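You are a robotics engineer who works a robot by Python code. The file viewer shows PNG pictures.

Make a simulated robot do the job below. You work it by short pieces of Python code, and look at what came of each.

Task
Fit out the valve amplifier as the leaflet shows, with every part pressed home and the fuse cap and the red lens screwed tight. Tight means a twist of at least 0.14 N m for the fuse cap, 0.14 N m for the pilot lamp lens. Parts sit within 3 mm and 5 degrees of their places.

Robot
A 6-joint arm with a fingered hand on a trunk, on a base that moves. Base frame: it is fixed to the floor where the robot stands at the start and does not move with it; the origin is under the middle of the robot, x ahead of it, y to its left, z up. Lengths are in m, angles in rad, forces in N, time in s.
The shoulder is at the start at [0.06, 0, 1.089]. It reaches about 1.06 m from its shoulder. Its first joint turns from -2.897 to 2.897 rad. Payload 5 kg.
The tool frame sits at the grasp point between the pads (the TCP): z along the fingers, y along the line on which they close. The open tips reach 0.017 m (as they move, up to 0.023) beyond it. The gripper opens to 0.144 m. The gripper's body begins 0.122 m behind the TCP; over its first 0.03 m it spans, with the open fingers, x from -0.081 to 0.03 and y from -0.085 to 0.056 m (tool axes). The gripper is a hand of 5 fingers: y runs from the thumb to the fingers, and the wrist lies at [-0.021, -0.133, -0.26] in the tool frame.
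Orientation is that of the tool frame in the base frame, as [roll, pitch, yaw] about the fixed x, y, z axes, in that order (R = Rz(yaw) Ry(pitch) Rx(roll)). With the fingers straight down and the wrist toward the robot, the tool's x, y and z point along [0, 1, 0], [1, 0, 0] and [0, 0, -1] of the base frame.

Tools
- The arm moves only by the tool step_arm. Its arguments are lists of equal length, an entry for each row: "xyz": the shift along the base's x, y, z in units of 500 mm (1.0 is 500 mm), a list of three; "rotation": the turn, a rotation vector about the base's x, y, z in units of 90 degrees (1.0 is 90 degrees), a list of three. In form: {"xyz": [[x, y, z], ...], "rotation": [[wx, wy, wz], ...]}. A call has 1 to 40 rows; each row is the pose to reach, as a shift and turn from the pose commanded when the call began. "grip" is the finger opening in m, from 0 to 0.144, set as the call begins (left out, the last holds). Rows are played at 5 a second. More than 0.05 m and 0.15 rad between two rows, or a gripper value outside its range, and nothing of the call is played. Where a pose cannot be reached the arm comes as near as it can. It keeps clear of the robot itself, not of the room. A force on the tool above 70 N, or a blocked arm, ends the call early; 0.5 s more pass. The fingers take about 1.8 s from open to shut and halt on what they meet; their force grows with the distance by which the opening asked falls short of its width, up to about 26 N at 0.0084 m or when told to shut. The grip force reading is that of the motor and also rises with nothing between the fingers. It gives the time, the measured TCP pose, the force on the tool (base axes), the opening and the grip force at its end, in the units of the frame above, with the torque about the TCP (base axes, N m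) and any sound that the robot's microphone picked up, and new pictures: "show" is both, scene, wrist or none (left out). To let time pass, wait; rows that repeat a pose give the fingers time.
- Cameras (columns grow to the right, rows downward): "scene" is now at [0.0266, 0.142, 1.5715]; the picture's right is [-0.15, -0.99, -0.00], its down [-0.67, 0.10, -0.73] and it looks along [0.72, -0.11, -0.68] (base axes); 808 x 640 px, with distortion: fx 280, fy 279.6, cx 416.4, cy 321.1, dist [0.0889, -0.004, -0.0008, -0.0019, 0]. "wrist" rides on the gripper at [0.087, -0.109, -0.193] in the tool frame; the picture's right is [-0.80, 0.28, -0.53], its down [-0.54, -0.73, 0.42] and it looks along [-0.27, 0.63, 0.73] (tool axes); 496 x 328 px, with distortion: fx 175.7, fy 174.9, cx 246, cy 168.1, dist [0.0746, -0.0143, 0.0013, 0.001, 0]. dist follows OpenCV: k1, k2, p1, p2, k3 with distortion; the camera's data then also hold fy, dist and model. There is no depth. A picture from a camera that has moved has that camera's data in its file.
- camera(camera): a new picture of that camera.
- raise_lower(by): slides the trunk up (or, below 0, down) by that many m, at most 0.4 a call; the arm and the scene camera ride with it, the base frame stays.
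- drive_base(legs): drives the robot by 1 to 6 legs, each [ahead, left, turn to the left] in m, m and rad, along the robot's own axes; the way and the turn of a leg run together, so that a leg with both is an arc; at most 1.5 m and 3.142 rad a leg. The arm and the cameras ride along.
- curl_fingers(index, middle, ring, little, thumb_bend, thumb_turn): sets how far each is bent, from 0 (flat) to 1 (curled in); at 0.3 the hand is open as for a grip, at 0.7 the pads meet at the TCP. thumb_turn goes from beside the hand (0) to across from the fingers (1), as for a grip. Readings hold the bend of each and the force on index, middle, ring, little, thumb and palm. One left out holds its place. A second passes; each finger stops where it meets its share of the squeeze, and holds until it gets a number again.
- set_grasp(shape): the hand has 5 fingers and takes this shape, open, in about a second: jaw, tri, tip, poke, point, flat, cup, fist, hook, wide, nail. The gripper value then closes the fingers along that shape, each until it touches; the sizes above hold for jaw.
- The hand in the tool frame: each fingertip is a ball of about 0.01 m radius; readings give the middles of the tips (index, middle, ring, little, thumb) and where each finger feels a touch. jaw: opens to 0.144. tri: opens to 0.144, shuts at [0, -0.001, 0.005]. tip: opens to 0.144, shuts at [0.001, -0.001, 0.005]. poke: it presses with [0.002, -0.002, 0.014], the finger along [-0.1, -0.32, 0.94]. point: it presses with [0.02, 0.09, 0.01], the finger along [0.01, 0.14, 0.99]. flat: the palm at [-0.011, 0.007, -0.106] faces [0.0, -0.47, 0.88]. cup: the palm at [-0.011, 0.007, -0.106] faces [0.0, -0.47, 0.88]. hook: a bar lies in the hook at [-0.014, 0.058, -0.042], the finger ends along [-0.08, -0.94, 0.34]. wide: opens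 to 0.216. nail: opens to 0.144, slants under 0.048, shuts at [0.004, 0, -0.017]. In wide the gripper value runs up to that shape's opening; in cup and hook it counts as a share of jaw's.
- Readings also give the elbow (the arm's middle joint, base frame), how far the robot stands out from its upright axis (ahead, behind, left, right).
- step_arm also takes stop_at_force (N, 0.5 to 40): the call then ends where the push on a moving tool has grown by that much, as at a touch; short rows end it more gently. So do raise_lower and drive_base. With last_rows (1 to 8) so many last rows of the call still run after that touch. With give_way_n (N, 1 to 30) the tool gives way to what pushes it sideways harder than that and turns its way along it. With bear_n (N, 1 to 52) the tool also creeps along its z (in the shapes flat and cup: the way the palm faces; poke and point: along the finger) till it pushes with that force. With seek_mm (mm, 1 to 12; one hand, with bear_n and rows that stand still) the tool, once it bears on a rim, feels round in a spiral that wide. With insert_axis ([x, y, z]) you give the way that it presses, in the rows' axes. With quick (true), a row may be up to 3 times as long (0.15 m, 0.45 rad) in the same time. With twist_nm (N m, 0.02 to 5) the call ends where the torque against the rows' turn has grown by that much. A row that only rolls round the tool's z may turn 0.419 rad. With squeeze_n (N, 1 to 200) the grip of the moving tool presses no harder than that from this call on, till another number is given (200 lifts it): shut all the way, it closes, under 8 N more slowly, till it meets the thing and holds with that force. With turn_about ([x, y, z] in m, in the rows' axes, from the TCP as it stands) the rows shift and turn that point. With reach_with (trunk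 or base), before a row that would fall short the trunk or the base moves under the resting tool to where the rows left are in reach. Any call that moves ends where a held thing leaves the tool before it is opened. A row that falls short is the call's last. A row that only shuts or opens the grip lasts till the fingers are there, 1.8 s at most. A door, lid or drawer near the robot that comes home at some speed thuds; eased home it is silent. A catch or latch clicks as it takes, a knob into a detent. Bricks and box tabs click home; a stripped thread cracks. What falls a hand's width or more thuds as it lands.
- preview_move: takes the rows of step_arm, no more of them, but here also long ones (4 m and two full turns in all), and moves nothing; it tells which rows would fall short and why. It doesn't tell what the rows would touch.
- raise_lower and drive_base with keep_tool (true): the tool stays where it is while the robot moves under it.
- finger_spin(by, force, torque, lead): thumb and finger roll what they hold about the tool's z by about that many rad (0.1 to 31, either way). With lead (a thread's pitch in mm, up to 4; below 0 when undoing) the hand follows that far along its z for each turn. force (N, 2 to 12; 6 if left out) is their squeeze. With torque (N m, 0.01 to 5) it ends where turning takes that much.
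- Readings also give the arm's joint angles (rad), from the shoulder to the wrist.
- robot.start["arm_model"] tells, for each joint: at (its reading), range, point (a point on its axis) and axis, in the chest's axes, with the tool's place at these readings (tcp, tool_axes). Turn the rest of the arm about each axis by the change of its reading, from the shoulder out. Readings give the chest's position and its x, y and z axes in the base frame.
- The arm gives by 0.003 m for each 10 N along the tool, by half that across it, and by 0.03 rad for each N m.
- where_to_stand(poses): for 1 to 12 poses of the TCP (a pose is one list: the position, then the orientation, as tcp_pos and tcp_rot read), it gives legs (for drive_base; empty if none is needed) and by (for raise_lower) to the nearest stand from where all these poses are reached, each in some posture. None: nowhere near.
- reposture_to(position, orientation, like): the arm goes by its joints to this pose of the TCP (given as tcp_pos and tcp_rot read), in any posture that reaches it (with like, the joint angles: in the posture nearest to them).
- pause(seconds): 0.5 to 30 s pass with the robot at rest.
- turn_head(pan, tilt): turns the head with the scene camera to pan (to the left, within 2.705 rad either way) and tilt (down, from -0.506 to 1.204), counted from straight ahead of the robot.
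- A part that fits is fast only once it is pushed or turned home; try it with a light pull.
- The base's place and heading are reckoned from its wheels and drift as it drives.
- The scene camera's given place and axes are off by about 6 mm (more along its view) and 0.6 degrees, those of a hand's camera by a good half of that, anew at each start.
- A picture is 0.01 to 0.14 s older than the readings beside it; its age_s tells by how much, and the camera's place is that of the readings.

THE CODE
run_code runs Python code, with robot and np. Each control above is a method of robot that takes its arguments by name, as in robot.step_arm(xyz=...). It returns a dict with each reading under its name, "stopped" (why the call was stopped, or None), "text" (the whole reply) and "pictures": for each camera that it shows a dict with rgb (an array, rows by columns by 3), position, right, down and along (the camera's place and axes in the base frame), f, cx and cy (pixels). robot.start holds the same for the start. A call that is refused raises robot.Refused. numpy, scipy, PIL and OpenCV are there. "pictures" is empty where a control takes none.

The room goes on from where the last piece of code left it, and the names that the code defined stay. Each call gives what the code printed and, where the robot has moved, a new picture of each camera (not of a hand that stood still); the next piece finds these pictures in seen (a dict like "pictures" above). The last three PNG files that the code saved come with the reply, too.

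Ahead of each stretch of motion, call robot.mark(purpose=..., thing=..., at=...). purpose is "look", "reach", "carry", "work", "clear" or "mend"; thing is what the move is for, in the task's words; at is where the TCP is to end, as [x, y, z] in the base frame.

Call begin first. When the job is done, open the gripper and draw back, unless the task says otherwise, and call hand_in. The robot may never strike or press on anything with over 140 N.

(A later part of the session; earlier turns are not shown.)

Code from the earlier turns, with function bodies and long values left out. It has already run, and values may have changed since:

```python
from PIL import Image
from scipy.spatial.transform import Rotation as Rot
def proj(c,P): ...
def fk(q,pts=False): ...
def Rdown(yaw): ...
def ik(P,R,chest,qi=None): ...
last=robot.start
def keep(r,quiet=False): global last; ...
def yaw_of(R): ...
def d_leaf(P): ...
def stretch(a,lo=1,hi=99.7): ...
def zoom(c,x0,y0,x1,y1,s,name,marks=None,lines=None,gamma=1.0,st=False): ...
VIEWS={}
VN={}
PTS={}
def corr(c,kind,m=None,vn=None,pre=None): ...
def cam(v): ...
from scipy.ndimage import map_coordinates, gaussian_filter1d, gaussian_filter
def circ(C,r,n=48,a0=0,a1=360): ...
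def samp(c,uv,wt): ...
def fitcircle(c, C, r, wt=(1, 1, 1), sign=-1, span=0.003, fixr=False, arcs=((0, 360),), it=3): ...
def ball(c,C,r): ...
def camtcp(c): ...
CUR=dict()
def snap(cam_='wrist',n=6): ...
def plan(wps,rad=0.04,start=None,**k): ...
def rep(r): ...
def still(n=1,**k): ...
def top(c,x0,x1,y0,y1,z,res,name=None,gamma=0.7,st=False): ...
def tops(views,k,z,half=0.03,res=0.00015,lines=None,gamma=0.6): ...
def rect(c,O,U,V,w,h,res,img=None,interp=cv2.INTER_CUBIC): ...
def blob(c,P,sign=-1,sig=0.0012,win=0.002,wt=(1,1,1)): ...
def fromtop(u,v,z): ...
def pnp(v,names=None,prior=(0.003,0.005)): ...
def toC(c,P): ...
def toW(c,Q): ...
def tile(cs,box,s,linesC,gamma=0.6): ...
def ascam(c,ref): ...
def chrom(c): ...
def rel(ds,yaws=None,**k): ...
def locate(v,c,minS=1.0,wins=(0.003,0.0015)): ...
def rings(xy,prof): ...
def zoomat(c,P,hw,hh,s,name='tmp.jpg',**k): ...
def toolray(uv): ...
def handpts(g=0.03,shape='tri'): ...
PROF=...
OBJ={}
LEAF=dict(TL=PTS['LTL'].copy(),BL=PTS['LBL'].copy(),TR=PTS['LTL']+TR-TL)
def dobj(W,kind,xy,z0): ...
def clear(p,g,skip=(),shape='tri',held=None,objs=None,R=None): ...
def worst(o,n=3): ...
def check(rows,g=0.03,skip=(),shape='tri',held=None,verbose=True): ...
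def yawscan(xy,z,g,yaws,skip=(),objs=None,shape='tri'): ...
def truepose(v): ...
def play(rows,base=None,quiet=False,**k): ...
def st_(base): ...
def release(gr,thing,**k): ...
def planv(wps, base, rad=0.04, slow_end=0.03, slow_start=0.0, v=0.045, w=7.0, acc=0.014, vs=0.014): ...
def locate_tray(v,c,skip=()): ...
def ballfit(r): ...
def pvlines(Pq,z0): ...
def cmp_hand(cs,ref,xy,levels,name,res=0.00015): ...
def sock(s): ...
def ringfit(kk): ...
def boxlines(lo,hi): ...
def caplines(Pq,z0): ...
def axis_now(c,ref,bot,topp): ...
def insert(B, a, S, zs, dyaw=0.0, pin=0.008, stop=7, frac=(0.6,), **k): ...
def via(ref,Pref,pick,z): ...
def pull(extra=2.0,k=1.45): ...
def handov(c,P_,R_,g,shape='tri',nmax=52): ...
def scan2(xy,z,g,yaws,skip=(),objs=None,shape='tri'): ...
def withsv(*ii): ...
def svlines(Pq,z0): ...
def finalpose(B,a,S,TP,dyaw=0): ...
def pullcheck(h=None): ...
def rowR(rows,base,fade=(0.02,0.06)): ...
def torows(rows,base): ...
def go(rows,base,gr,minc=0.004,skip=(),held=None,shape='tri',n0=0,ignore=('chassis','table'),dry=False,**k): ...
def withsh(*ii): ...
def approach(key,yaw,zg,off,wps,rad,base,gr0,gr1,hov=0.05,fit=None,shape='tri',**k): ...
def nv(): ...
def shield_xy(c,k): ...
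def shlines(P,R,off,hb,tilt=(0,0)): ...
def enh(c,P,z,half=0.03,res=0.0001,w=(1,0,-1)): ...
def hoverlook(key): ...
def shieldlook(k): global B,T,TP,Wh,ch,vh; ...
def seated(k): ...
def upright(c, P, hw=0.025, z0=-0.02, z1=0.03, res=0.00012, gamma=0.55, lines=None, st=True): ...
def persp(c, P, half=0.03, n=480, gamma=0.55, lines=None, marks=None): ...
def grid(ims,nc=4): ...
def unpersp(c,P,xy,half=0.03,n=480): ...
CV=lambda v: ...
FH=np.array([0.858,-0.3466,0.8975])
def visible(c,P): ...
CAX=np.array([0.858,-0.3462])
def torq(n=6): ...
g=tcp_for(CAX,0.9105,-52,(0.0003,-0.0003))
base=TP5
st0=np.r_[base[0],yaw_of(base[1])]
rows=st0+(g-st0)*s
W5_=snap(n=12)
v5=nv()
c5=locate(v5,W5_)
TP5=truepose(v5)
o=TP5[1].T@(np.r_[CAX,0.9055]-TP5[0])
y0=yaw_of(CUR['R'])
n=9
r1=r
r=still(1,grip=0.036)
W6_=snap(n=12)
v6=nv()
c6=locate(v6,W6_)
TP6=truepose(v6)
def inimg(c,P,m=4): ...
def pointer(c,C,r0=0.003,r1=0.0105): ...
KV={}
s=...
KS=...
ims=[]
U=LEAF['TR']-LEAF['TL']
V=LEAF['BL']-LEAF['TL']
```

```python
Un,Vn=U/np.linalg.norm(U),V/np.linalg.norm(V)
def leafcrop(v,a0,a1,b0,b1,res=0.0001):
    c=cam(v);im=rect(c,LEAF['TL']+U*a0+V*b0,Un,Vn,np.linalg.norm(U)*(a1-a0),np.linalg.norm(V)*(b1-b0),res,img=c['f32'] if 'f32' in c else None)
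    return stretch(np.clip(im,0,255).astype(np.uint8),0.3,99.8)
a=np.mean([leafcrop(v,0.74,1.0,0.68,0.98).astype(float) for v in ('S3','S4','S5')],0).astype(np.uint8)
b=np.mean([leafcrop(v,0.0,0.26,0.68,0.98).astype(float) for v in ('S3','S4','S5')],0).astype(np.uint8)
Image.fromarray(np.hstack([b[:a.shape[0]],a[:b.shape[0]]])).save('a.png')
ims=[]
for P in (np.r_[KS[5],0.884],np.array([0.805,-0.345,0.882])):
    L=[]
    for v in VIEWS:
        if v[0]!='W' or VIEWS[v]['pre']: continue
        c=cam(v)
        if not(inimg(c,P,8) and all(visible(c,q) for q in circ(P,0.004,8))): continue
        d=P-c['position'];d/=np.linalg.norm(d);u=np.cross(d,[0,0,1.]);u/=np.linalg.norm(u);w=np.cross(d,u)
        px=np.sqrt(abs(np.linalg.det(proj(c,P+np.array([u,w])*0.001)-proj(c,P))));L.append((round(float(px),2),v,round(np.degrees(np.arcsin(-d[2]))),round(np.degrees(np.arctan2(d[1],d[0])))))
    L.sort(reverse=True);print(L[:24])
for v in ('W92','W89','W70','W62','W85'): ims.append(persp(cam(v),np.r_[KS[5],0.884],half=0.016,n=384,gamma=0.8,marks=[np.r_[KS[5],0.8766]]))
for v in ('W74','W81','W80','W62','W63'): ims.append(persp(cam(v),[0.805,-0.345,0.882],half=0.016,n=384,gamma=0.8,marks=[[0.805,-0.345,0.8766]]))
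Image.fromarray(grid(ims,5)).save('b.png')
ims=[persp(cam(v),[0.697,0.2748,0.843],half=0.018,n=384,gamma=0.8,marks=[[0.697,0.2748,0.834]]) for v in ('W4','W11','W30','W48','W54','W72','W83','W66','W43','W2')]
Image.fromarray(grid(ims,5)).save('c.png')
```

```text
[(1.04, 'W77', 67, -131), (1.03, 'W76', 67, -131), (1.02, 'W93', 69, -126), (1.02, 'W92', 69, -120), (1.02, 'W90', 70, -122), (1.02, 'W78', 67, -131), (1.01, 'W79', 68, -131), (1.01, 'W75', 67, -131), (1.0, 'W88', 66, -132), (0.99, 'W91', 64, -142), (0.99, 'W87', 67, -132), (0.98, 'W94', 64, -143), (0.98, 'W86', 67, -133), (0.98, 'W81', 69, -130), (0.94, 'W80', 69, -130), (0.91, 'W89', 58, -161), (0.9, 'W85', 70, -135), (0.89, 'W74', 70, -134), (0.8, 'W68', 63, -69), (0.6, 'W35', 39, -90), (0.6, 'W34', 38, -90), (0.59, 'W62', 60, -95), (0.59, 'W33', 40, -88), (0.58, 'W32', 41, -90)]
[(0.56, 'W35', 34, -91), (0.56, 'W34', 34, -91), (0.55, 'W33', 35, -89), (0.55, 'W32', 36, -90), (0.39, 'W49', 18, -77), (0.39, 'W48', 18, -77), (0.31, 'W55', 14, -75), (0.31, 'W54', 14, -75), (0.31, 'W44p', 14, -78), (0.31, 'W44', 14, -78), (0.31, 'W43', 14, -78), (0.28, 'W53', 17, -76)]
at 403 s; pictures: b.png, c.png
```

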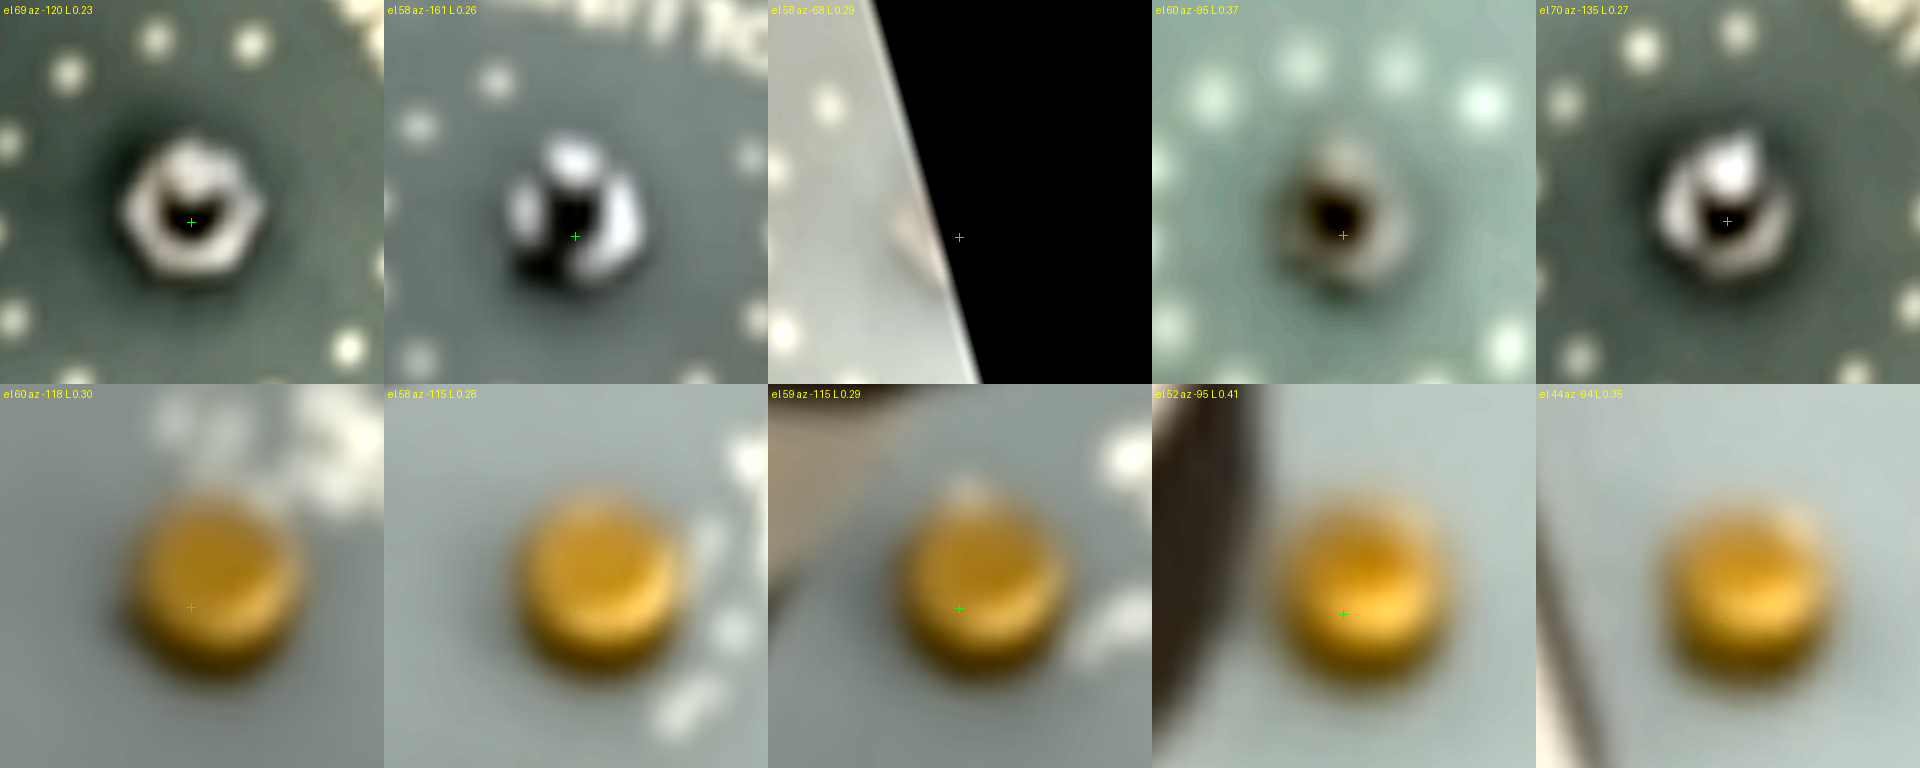

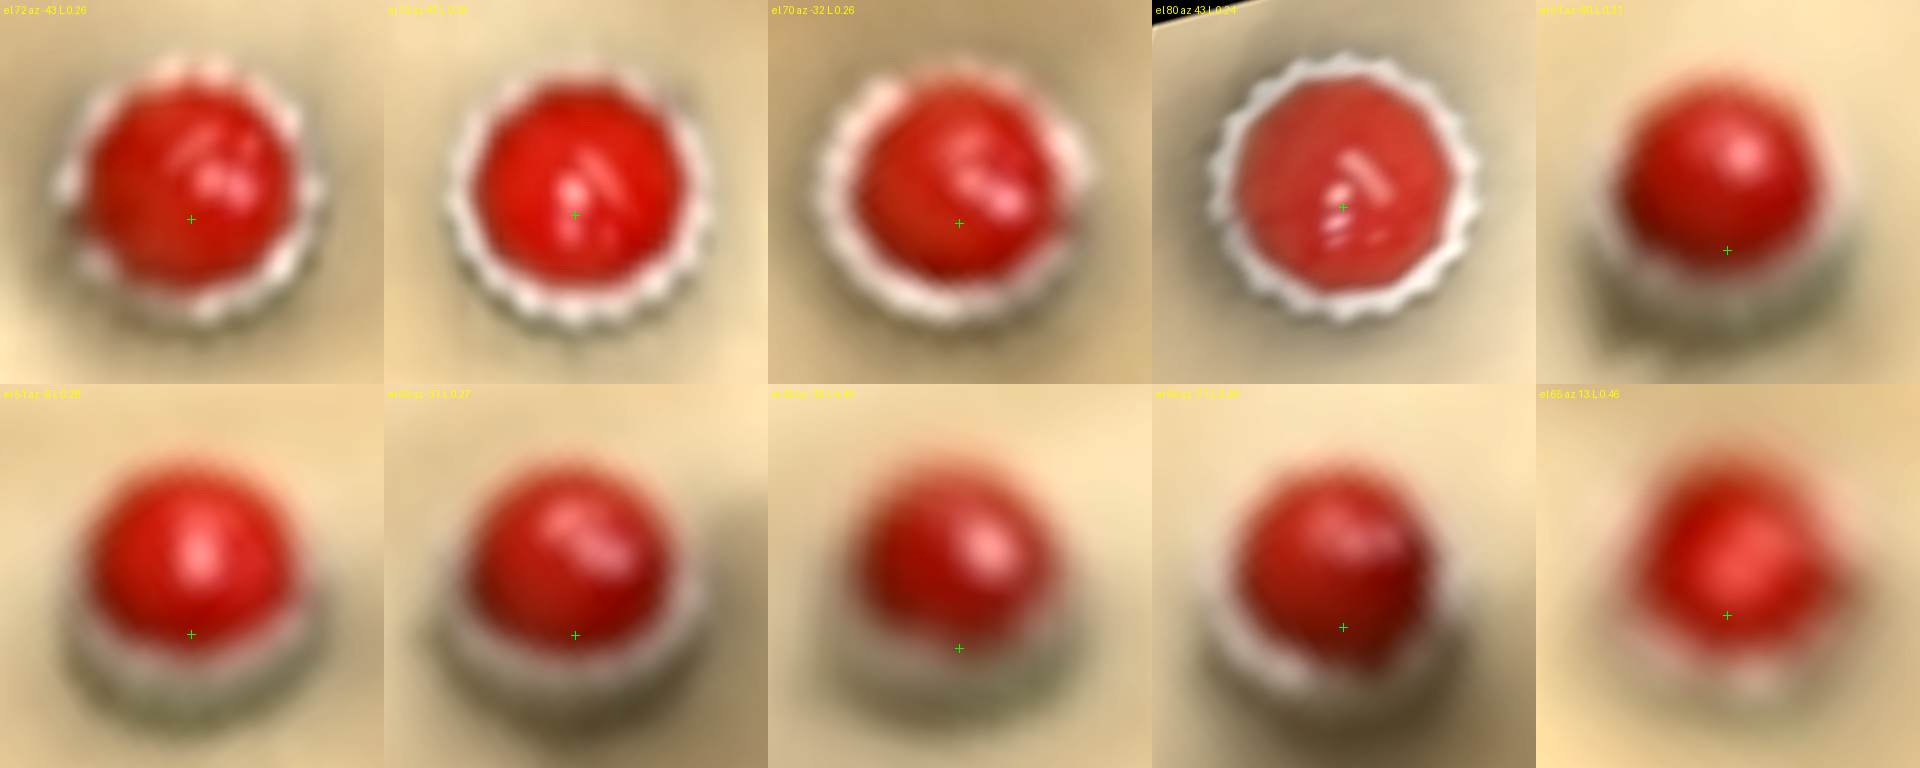

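View /workdir/runs/start0/a.png

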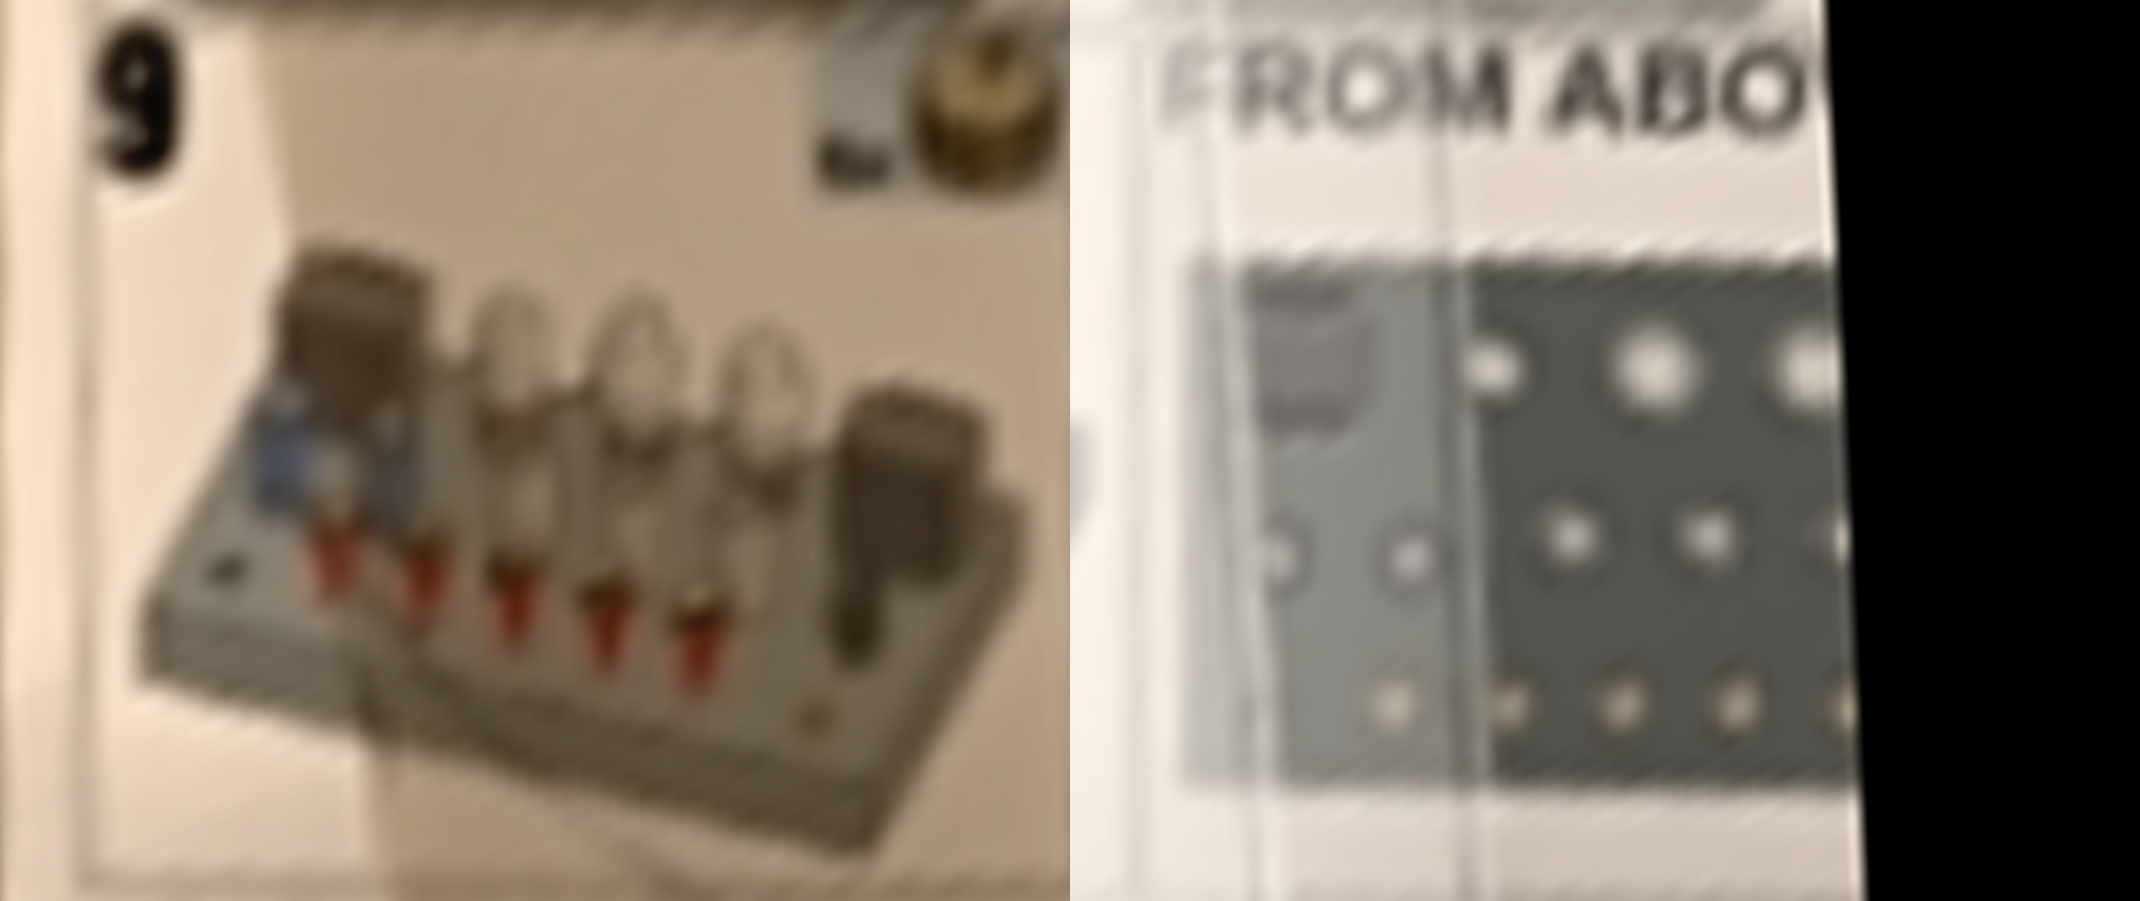

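```python
PA={'k1':-39.0,'k2':-79.9,'k3':76.7,'k4':110.3,'k5':154.5}
PROF['k']=[(0,0.0125),(0.015,0.0125)];PROF['shaft']=[(0,0.006),(0.003,0.006),(0.0031,0.003),(0.0126,0.003)];PROF['lh']=[(0,0.007),(0.009,0.007)]
for i in KS: OBJ['K%d'%i]=('shaft',KS[i].copy(),0.8766)
OBJ['lh']=('lh',np.array([0.803,-0.345]),0.8766)
def withk(*ii):
    O=dict(OBJ)
    for i in ii: O['K%d'%i]=('k',KS[i],0.8796)
    return O
def yscan(xy,z,g,yaws,skip=(),objs=None,shape='tip'):
    chest=np.array(last['chest position']);hd=np.degrees(np.arctan2(xy[1],xy[0]-0.17))
    for y in yaws:
        p=np.r_[xy[:2],z,y];q,e=ik(p[:3],Rdown(y),chest,np.array([-np.radians(hd),0.6,0,1.5,np.clip((y-hd)/40,-1,1),0.7,-np.radians(y-hd)*1.3]))
        o=clear(p,g,skip,shape,objs=objs);PP=fk(q,True)[2]+chest;o['leaf_arm']=(d_leaf(np.array([PP[5]+(PP[3]-PP[5])*t for t in np.linspace(0,1,12)]))-0.06).min()
        print('  yaw',y,worst(o,4),'ik %.3f'%e,np.round(q[[3,4,5,6]],2))
for i,ys in ((1,[-100,-85,-70,-55,50,60,70,80,90,100]),(2,[-100,-85,-70,-55,50,60,70,80,90]),(3,[-110,-100,-90,-80,-70,-60,-50,60,70]),(4,[-110,-100,-90,-80,-70,-60,-50]),(5,[-110,-100,-90,-80,-70,-60,-50])):
    print('K',i);yscan(KS[i],0.893,0.032,ys,skip=('K%d'%i,'chassis','table'),objs=withk(1,2,3,4,5))
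```

```text
K 1
  yaw -100 [('K2', -6), ('cap1', 23), ('K3', 32), ('cap2', 41)] ik 0.000 [ 1.34 -1.1   1.55  1.62]
  yaw -85 [('K2', -6), ('S1', 31), ('cap2', 32), ('K3', 33)] ik 0.000 [ 1.5  -1.1   1.3   1.57]
  yaw -70 [('K2', -2), ('cap2', 20), ('S1', 22), ('K3', 37)] ik 0.000 [ 1.64 -1.1   1.06  1.5 ]
  yaw -55 [('K2', 6), ('cap2', 8), ('S1', 19), ('K3', 45)] ik 0.000 [ 1.75 -1.1   0.81  1.4 ]
  yaw 50 [('cap2', -5), ('cap1', 6), ('K2', 7), ('leaf', 8)] ik 0.000 [ 1.51  0.51  1.06 -1.99]
  yaw 60 [('cap2', -5), ('K2', 2), ('leaf', 14), ('cap1', 15)] ik 0.000 [ 1.41  0.42  1.23 -2.14]
  yaw 70 [('K2', -3), ('cap2', -2), ('cap1', 19), ('leaf', 25)] ik 0.000 [ 1.3   0.31  1.39 -2.28]
  yaw 80 [('K2', -6), ('cap2', 0), ('cap1', 15), ('K3', 35)] ik 0.000 [ 1.18  0.2   1.56 -2.43]
  yaw 90 [('K2', -7), ('cap2', 4), ('cap1', 7), ('K3', 34)] ik 0.000 [ 1.05  0.08  1.74 -2.59]
  yaw 100 [('K2', -6), ('cap1', 2), ('cap2', 6), ('S1', 35)] ik 0.000 [ 0.91 -0.06  1.92 -2.77]
K 2
  yaw -100 [('K3', -6), ('K1', -6), ('cap2', 23), ('K4', 32)] ik 0.000 [ 1.35 -1.11  1.49  1.59]
  yaw -85 [('K1', -7), ('K3', -6), ('S1', 30), ('K4', 33)] ik 0.000 [ 1.51 -1.1   1.24  1.54]
  yaw -70 [('K1', -2), ('K3', -2), ('S1', 18), ('S2', 28)] ik 0.000 [ 1.65 -1.1   1.    1.46]
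  yaw -55 [('S1', 5), ('K1', 5), ('K3', 6), ('S2', 27)] ik 0.000 [ 1.75 -1.08  0.75  1.35]
  yaw 50 [('S1', 5), ('leaf', 6), ('K1', 7), ('cap2', 7)] ik 0.000 [ 1.44  0.46  1.14 -2.04]
  yaw 60 [('K1', 1), ('K3', 2), ('S1', 5), ('leaf', 13)] ik 0.000 [ 1.33  0.37  1.31 -2.19]
  yaw 70 [('K1', -4), ('K3', -3), ('S1', 8), ('cap2', 13)] ik 0.000 [ 1.21  0.26  1.48 -2.34]
  yaw 80 [('K1', -6), ('K3', -6), ('cap2', 9), ('S1', 12)] ik 0.000 [ 1.08  0.14  1.65 -2.49]
  yaw 90 [('K3', -7), ('K1', -6), ('cap2', 2), ('S1', 16)] ik 0.000 [ 0.93  0.01  1.84 -2.66]
K 3
  yaw -110 [('K4', -4), ('K2', -3), ('S1', 27), ('cap2', 30)] ik 0.000 [ 1.23 -1.12  1.61  1.58]
  yaw -100 [('K4', -6), ('K2', -6), ('K5', 32), ('K1', 35)] ik 0.000 [ 1.35 -1.11  1.44  1.56]
  yaw -90 [('K2', -7), ('K4', -6), ('S2', 31), ('K5', 32)] ik 0.000 [ 1.46 -1.1   1.27  1.52]
  yaw -80 [('K2', -6), ('K4', -6), ('S2', 23), ('K5', 34)] ik 0.000 [ 1.55 -1.1   1.11  1.47]
  yaw -70 [('K2', -2), ('K4', -2), ('S2', 15), ('S3', 35)] ik 0.000 [ 1.63 -1.09  0.94  1.41]
  yaw -60 [('K2', 2), ('K4', 3), ('S2', 6), ('S3', 35)] ik 0.000 [ 1.7  -1.07  0.78  1.33]
  yaw -50 [('S2', -1), ('K2', 8), ('K4', 9), ('leaf', 27)] ik 0.000 [ 1.76 -1.02  0.62  1.22]
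  yaw 60 [('K2', 1), ('K4', 2), ('S2', 8), ('S1', 11)] ik 0.000 [ 1.22  0.31  1.4  -2.23]
  yaw 70 [('K2', -4), ('K4', -3), ('S1', 8), ('S2', 12)] ik 0.000 [ 1.09  0.2   1.58 -2.39]
K 4
  yaw -110 [('K5', -4), ('K3', -3), ('S1', 27), ('S2', 32)] ik 0.000 [ 1.2  -1.12  1.57  1.54]
  yaw -100 [('K5', -6), ('K3', -6), ('S1', 34), ('K2', 35)] ik 0.000 [ 1.32 -1.11  1.4   1.51]
  yaw -90 [('K3', -7), ('K5', -6), ('S3', 30), ('K2', 34)] ik 0.000 [ 1.43 -1.1   1.23  1.47]
  yaw -80 [('K3', -6), ('K5', -6), ('S3', 22), ('K2', 35)] ik 0.000 [ 1.53 -1.09  1.06  1.42]
  yaw -70 [('K3', -2), ('K5', -2), ('S3', 14), ('K2', 38)] ik 0.000 [ 1.61 -1.07  0.89  1.36]
  yaw -60 [('K3', 3), ('K5', 3), ('S3', 6), ('S2', 32)] ik 0.000 [ 1.67 -1.04  0.73  1.26]
  yaw -50 [('S3', 2), ('K3', 8), ('K5', 9), ('S2', 24)] ik 0.000 [ 1.72 -0.96  0.57  1.12]
K 5
  yaw -110 [('K4', -3), ('lh', 16), ('S2', 24), ('S3', 37)] ik 0.000 [ 1.15 -1.12  1.55  1.49]
  yaw -100 [('K4', -6), ('lh', 14), ('fh', 30), ('S2', 32)] ik 0.000 [ 1.28 -1.1   1.36  1.46]
  yaw -90 [('K4', -7), ('lh', 14), ('fh', 22), ('K3', 34)] ik 0.000 [ 1.39 -1.09  1.19  1.42]
  yaw -80 [('K4', -6), ('fh', 16), ('lh', 16), ('K3', 35)] ik 0.000 [ 1.48 -1.07  1.02  1.36]
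  yaw -70 [('K4', -2), ('fh', 11), ('lh', 21), ('S3', 33)] ik 0.000 [ 1.56 -1.04  0.85  1.28]
  yaw -60 [('K4', 3), ('fh', 10), ('S3', 25), ('lh', 26)] ik 0.000 [ 1.62 -0.99  0.69  1.17]
  yaw -50 [('K4', 8), ('fh', 11), ('S3', 17), ('leaf', 25)] ik 0.000 [ 1.66 -0.89  0.53  0.99]
at 403 s; pictures: none, as the robot has not moved
```

```python
for k,ys in (('k1',[15,20,25,30,35,40,50,60]),('k2',[-10,-5,0,5,10,20]),('k3',[-25,-15,-5,5,15]),('k4',[0,10,20,30,40,50,60]),('k5',[45,55,65,75,85,95])):
    print(k);yscan(PTS[k],0.849,0.036,ys,skip=(k,'table'))
Image.fromarray(tops(['W71','W19','W61'],np.r_[PTS['k1'][:2],0],0.842,half=0.04,res=0.00013,lines=[[[0.70,0.519,0],[0.79,0.519,0]],circ(PTS['k1'],0.0125)])).save('b.png')
Image.fromarray(tops(['W71','W19','W61'],np.r_[PTS['k1'][:2],0],0.834,half=0.04,res=0.00013,lines=[[[0.70,0.519,0],[0.79,0.519,0]],circ(PTS['k1'],0.0125)])).save('c.png')
```

```text
k1
  yaw 15 [('lwall', -22), ('rim', 0), ('k2', 27), ('k3', 124)] ik 0.000 [ 1.4  -0.84  0.56  0.92]
  yaw 20 [('lwall', -11), ('rim', -3), ('k2', 25), ('k3', 126)] ik 0.000 [ 1.41 -0.75  0.49  0.79]
  yaw 25 [('rim', -5), ('lwall', 1), ('k2', 23), ('k3', 128)] ik 0.000 [ 1.42 -0.63  0.43  0.62]
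  yaw 30 [('rim', -7), ('lwall', 11), ('k2', 22), ('k3', 131)] ik 0.000 [ 1.43 -0.47  0.38  0.41]
  yaw 35 [('rim', -8), ('lwall', 8), ('k2', 21), ('k4', 131)] ik 0.000 [ 1.43 -0.27  0.36  0.15]
  yaw 40 [('rim', -8), ('lwall', 5), ('k2', 21), ('k3', 128)] ik 0.000 [ 1.42 -0.06  0.35 -0.13]
  yaw 50 [('rim', -8), ('lwall', -1), ('k2', 22), ('k3', 122)] ik 0.000 [ 1.39  0.29  0.41 -0.66]
  yaw 60 [('rim', -8), ('lwall', -5), ('k2', 25), ('k3', 118)] ik 0.000 [ 1.34  0.47  0.53 -1.04]
k2
  yaw -10 [('lwall', -18), ('k1', 40), ('rim', 54), ('k4', 71)] ik 0.000 [ 1.6  -1.12  0.85  1.47]
  yaw -5 [('lwall', -10), ('k1', 36), ('rim', 57), ('k4', 73)] ik 0.000 [ 1.64 -1.12  0.77  1.43]
  yaw 0 [('lwall', -1), ('k1', 33), ('rim', 59), ('k4', 75)] ik 0.000 [ 1.67 -1.11  0.69  1.39]
  yaw 5 [('lwall', 9), ('k1', 30), ('rim', 56), ('k3', 77)] ik 0.000 [ 1.7  -1.1   0.6   1.35]
  yaw 10 [('lwall', 20), ('k1', 27), ('rim', 53), ('k3', 77)] ik 0.000 [ 1.72 -1.08  0.52  1.29]
  yaw 20 [('k1', 22), ('lwall', 42), ('rim', 47), ('k3', 80)] ik 0.000 [ 1.75 -0.97  0.37  1.1 ]
k3
  yaw -25 [('k4', -3), ('lens', 39), ('k2', 85), ('lwall', 88)] ik 0.000 [ 1.73 -1.15  0.88  1.58]
  yaw -15 [('k4', -6), ('lens', 34), ('k2', 91), ('lwall', 100)] ik 0.000 [ 1.8  -1.17  0.72  1.53]
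  yaw -5 [('k4', -7), ('lens', 29), ('k2', 98), ('lwall', 116)] ik 0.000 [ 1.85 -1.18  0.56  1.46]
  yaw 5 [('k4', -7), ('lens', 24), ('k2', 105), ('stand', 114)] ik 0.000 [ 1.89 -1.15  0.4   1.35]
  yaw 15 [('k4', -4), ('lens', 18), ('stand', 109), ('k2', 111)] ik 0.000 [ 1.91 -1.02  0.25  1.12]
k4
  yaw 0 [('k3', -8), ('lens', 32), ('stand', 100), ('k2', 101)] ik 0.000 [ 1.99 -1.27  0.49  1.56]
  yaw 10 [('k3', -5), ('lens', 36), ('k2', 96), ('stand', 96)] ik 0.000 [ 2.02 -1.28  0.34  1.47]
  yaw 20 [('k3', -1), ('lens', 40), ('k2', 88), ('stand', 90)] ik 0.000 [ 2.04 -1.18  0.18  1.28]
  yaw 30 [('k3', 5), ('lens', 35), ('k2', 80), ('stand', 85)] ik 0.000 [ 2.04 -0.13  0.06  0.11]
  yaw 40 [('k3', 10), ('lens', 30), ('k2', 72), ('stand', 80)] ik 0.000 [ 2.02  1.02  0.17 -1.27]
  yaw 50 [('k3', 16), ('lens', 25), ('k2', 66), ('stand', 78)] ik 0.000 [ 1.98  1.06  0.32 -1.55]
  yaw 60 [('lens', 19), ('k3', 21), ('k2', 61), ('stand', 77)] ik 0.000 [ 1.93  0.98  0.48 -1.72]
k5
  yaw 45 [('leaf', 0), ('leaf_arm', 5), ('stand', 94), ('chassis', 96)] ik 0.000 [ 2.14  1.1   0.53 -1.98]
  yaw 55 [('leaf', -18), ('leaf_arm', -13), ('stand', 89), ('lens', 92)] ik 0.000 [ 2.08  0.95  0.67 -2.07]
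  yaw 65 [('leaf', -26), ('leaf_arm', -21), ('stand', 82), ('lens', 88)] ik 0.000 [ 2.    0.81  0.81 -2.17]
  yaw 75 [('leaf', -17), ('leaf_arm', -13), ('stand', 75), ('lens', 86)] ik 0.000 [ 1.92  0.68  0.95 -2.27]
  yaw 85 [('leaf_arm', -1), ('leaf', 1), ('stand', 67), ('lens', 87)] ik 0.000 [ 1.84  0.55  1.09 -2.38]
  yaw 95 [('leaf_arm', 13), ('leaf', 22), ('stand', 61), ('lens', 89)] ik 0.000 [ 1.76  0.43  1.22 -2.49]
at 403 s; pictures: b.png, c.png
```

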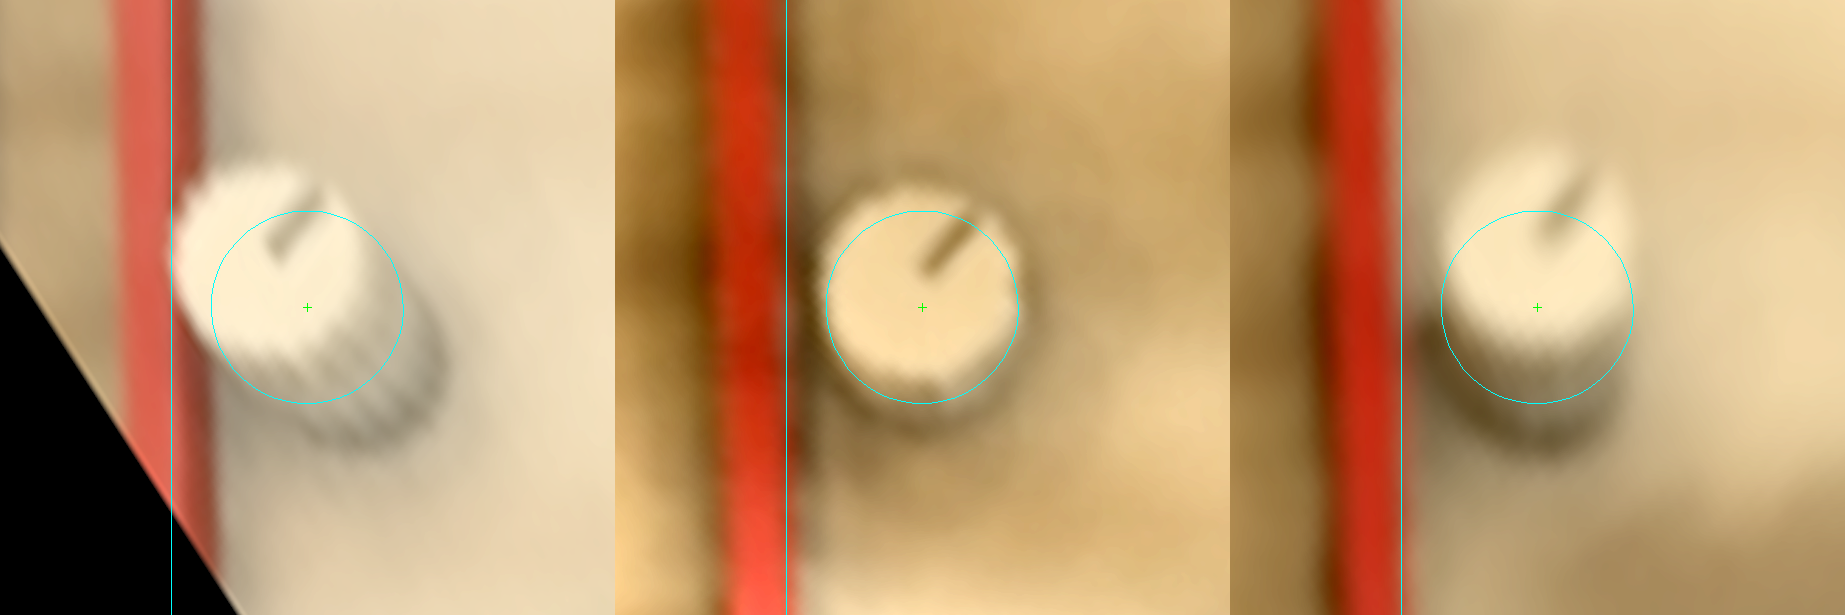

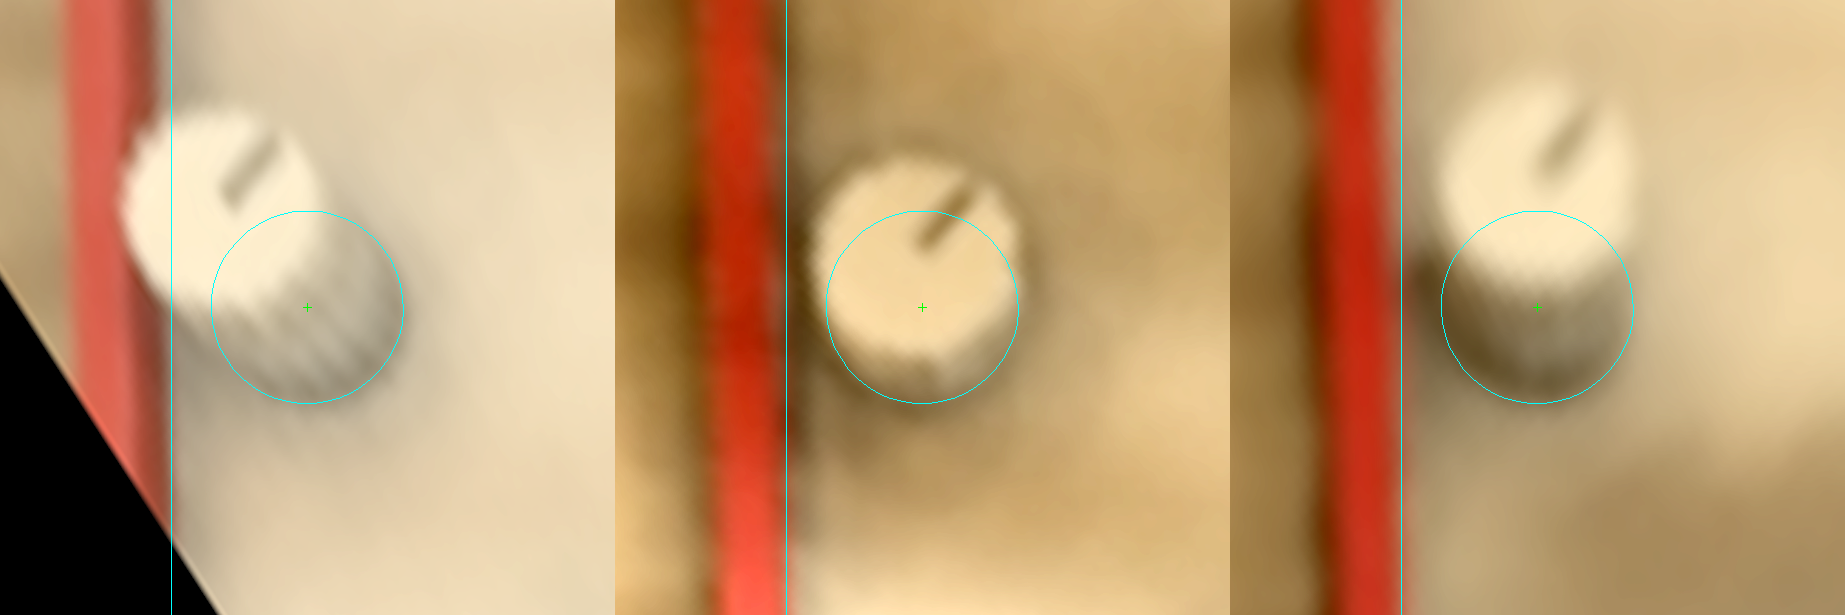

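```python
# check the hand model against pictures from the wrist and the scene camera
def handov(c,P,R,g,shape='tip'):
    H=handpts(g,shape);W=H[:,:3]@R.T+P
    return [ball(c,w,r_) for w,r_ in zip(W[:20],H[:20,3]) ],W,H
S=snap('scene',16);cS=corr(S,'s',None,VN['S4'])
H=handpts(0.0226,'tip');print(np.round(H,4))
```

```text
[[ 0.001   0.0213  0.005   0.01  ]
 [ 0.001   0.0265 -0.0007  0.0105]
 [ 0.001   0.0317 -0.0063  0.011 ]
 [ 0.001   0.0369 -0.012   0.0115]
 [ 0.0036  0.0411 -0.0223  0.012 ]
 [ 0.0062  0.0453 -0.0327  0.0125]
 [ 0.0088  0.0495 -0.043   0.013 ]
 [ 0.0105  0.0463 -0.0613  0.014 ]
 [ 0.0123  0.0432 -0.0797  0.015 ]
 [ 0.014   0.04   -0.098   0.016 ]
 [-0.015  -0.008  -0.082   0.01  ]
 [-0.015  -0.0073 -0.0757  0.0105]
 [-0.015  -0.0067 -0.0693  0.011 ]
 [-0.015  -0.006  -0.063   0.0115]
 [-0.015   0.002  -0.0603  0.012 ]
 [-0.015   0.01   -0.0577  0.0125]
 [-0.015   0.018  -0.055   0.013 ]
 [-0.0157  0.0247 -0.069   0.014 ]
 [-0.0163  0.0313 -0.083   0.015 ]
 [-0.017   0.038  -0.097   0.016 ]
 [-0.036  -0.008  -0.085   0.01  ]
 [-0.036  -0.0073 -0.0787  0.0105]
 [-0.036  -0.0067 -0.0723  0.011 ]
 [-0.036  -0.006  -0.066   0.0115]
 [-0.036   0.002  -0.0633  0.012 ]
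 [-0.036   0.01   -0.0607  0.0125]
 [-0.036   0.018  -0.058   0.013 ]
 [-0.0367  0.0247 -0.072   0.014 ]
 [-0.0373  0.0313 -0.086   0.015 ]
 [-0.038   0.038  -0.1     0.016 ]
 [-0.057  -0.008  -0.093   0.01  ]
 [-0.057  -0.0073 -0.0867  0.0105]
 [-0.057  -0.0067 -0.0803  0.011 ]
 [-0.057  -0.006  -0.074   0.0115]
 [-0.057   0.002  -0.0713  0.012 ]
 [-0.057   0.01   -0.0687  0.0125]
 [-0.057   0.018  -0.066   0.013 ]
 [-0.0577  0.0247 -0.08    0.014 ]
 [-0.0583  0.0313 -0.094   0.015 ]
 [-0.059   0.038  -0.108   0.016 ]
 [ 0.     -0.0233  0.004   0.0105]
 [ 0.     -0.028  -0.0047  0.0115]
 [ 0.     -0.0328 -0.0133  0.0125]
 [ 0.     -0.0375 -0.022   0.0135]
 [ 0.     -0.0412 -0.034   0.014 ]
 [ 0.     -0.045  -0.046   0.0145]
 [ 0.     -0.0488 -0.058   0.015 ]
 [ 0.     -0.0475 -0.0687  0.0183]
 [ 0.     -0.0462 -0.0793  0.0217]
 [ 0.     -0.0449 -0.09    0.025 ]
 [-0.062   0.03   -0.11    0.02  ]
 [-0.062  -0.01   -0.135   0.02  ]
 [-0.062  -0.05   -0.15    0.02  ]
 [-0.062  -0.06   -0.17    0.02  ]
 [-0.062  -0.03   -0.17    0.02  ]
 [-0.025   0.03   -0.11    0.02  ]
 [-0.025  -0.01   -0.135   0.02  ]
 [-0.025  -0.05   -0.15    0.02  ]
 [-0.025  -0.06   -0.17    0.02  ]
 [-0.025  -0.03   -0.17    0.02  ]
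 [ 0.014   0.03   -0.11    0.02  ]
 [ 0.014  -0.01   -0.135   0.02  ]
 [ 0.014  -0.05   -0.15    0.02  ]
 [ 0.014  -0.06   -0.17    0.02  ]
 [ 0.014  -0.03   -0.17    0.02  ]
 [ 0.087  -0.109  -0.193   0.025 ]
 [ 0.05   -0.11   -0.2     0.022 ]
 [-0.021  -0.09   -0.205   0.05  ]
 [-0.021  -0.133  -0.26    0.065 ]]
at 403 s; pictures: none, as the robot has not moved
```

```python
_hp0=handpts
def handpts(g=0.03,shape='tri'):
    H=_hp0(g,shape)
    if shape=='tip':
        H[0,1]-=0.0005;H[0,2]=0.0055;H[0,3]=0.0088;H[1,3]=0.0095;H[2,3]=0.0103;H[3,3]=0.011
        H[40,1]+=0.001;H[40,2]=0.0037
        H[10:17,2]+=0.015*np.clip((g-0.005)/0.02,0,1)*np.array([1,1,.9,.8,.6,.4,.2])
    return H
ims=[]
for v,g_ in (('W90',0.0346),('W71',0.143)):
    c=cam(v);P,R=truepose(v);H=handpts(g_,'tip');W=H[:,:3]@R.T+P
    zoom(c,190,95,350,300,5,'tmp.jpg',lines=[ball(c,W[i],H[i,3]) for i in list(range(0,10,1))+list(range(40,47))],gamma=0.55);ims.append(np.array(Image.open('tmp.jpg')))
Image.fromarray(np.hstack(ims)).save('b.png')
H=handpts(0.0376,'tip');W=H[:,:3]@TP6[1].T+TP6[0]
a,_=zoomat(cS,TP6[0]+[0,0,0.08],50,55,9,lines=[ball(cS,W[i],H[i,3]) for i in list(range(0,10,1))+list(range(40,50))+[65,66,67,68]],gamma=0.7)
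Image.fromarray(a).save('c.png')
```

```text
at 403 s; pictures: b.png, c.png
```

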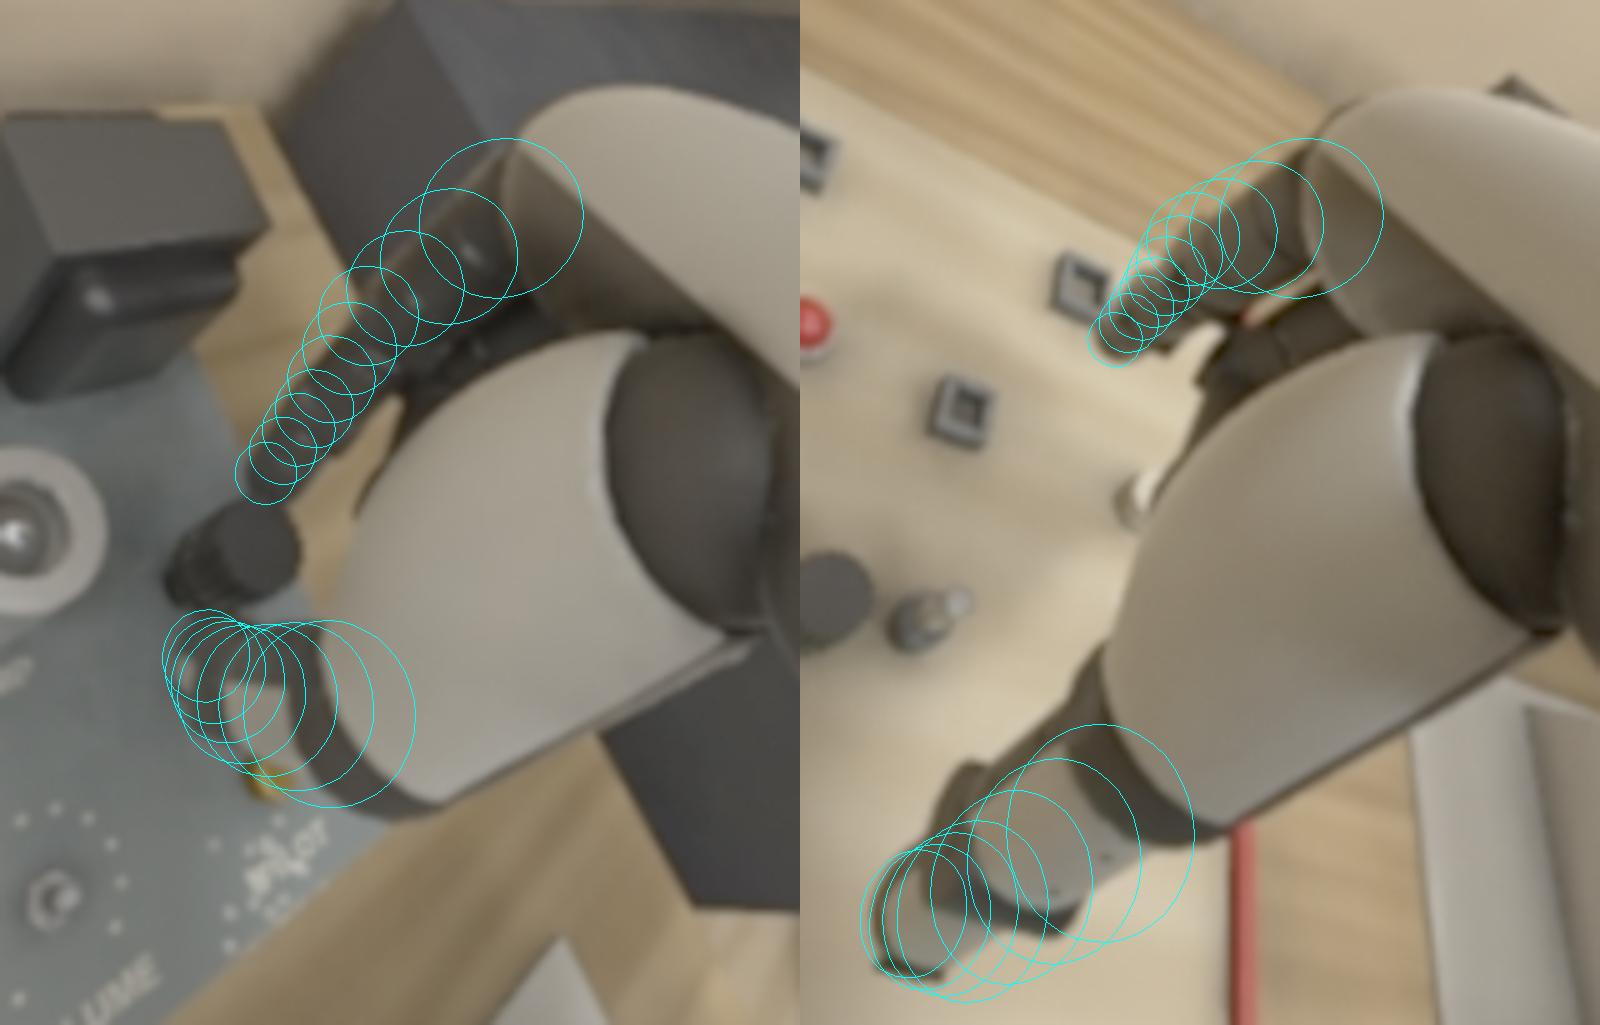

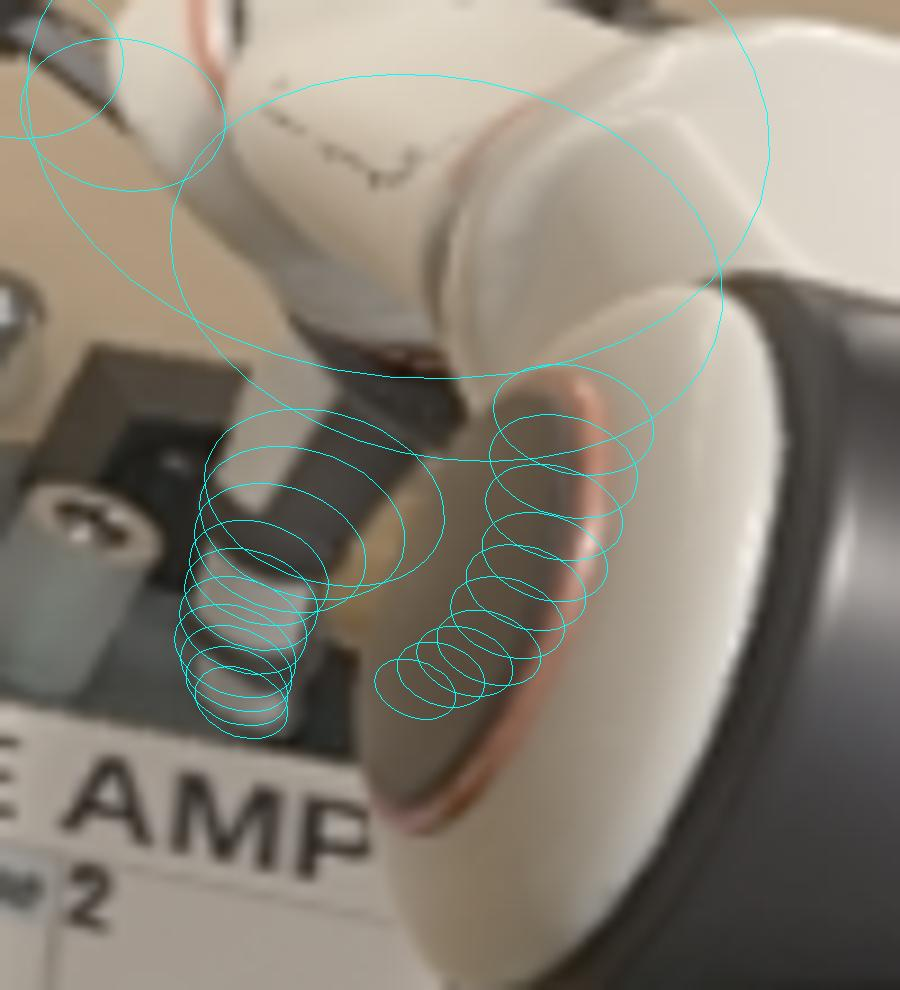

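```python
GP=np.array([0.0007,0.0,0.0048])
def Rg(yaw,tau): return Rdown(yaw)@Rot.from_euler('y',tau,degrees=True).as_matrix()
def pose_for(xy,zb,yaw,tau):
    R=Rg(yaw,tau);return np.r_[xy[:2],zb+0.010]-R@GP,R
BIG=('leaf','lwall','bwall','shelf','leaf_arm')
def armleaf(P,R):
    chest=np.array(last['chest position']);hd=np.degrees(np.arctan2(P[1],P[0]-0.17));y=yaw_of(R);rl=(y-hd+180)%360-180
    q,e=ik(P,R,chest,np.array([-np.radians(hd),0.6,0,1.5,np.clip(rl/40,-1,1),0.7,np.clip(-np.radians(rl)*1.3,-2.5,2.5)]))
    PP=fk(q,True)[2]+chest;return (d_leaf(np.array([PP[5]+(PP[3]-PP[5])*t for t in np.linspace(0,1,12)]))-0.06).min(),q,e
YS=np.arange(-180,180,2.5);TS=[-25,-20,-15,-10,-5,0,5,10,15,20,25]
PICK={};PLACE={}
for k in PA:
    for t in TS:
        for y in YS:
            P,R=pose_for(PTS[k],0.834,y,t);PICK[k,t,y]=clear(np.r_[P,y],0.033,(k,'table'),'tip',R=R)
print('done pick')
O5=withk(1,2,3,4,5)
for i in KS:
    for t in TS:
        for y in YS:
            if abs(y)>125: continue
            P,R=pose_for(KS[i],0.878,y,t);o=clear(np.r_[P,y],0.028,('K%d'%i,'chassis','table'),'tip',R=R,objs=O5)
            ob=clear(np.r_[P,y],0.028,(),'tip',R=R,objs={kk:OBJ[kk] for kk in ('K%d'%(i-1),'K%d'%(i+1)) if kk in OBJ})
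            for kk in ('K%d'%(i-1),'K%d'%(i+1)):
                if kk in ob: o['bare'+kk]=ob[kk]
            PLACE[i,t,y]=o
print('done place')
```

```text
done pick
done place
at 403 s; pictures: none, as the robot has not moved
```

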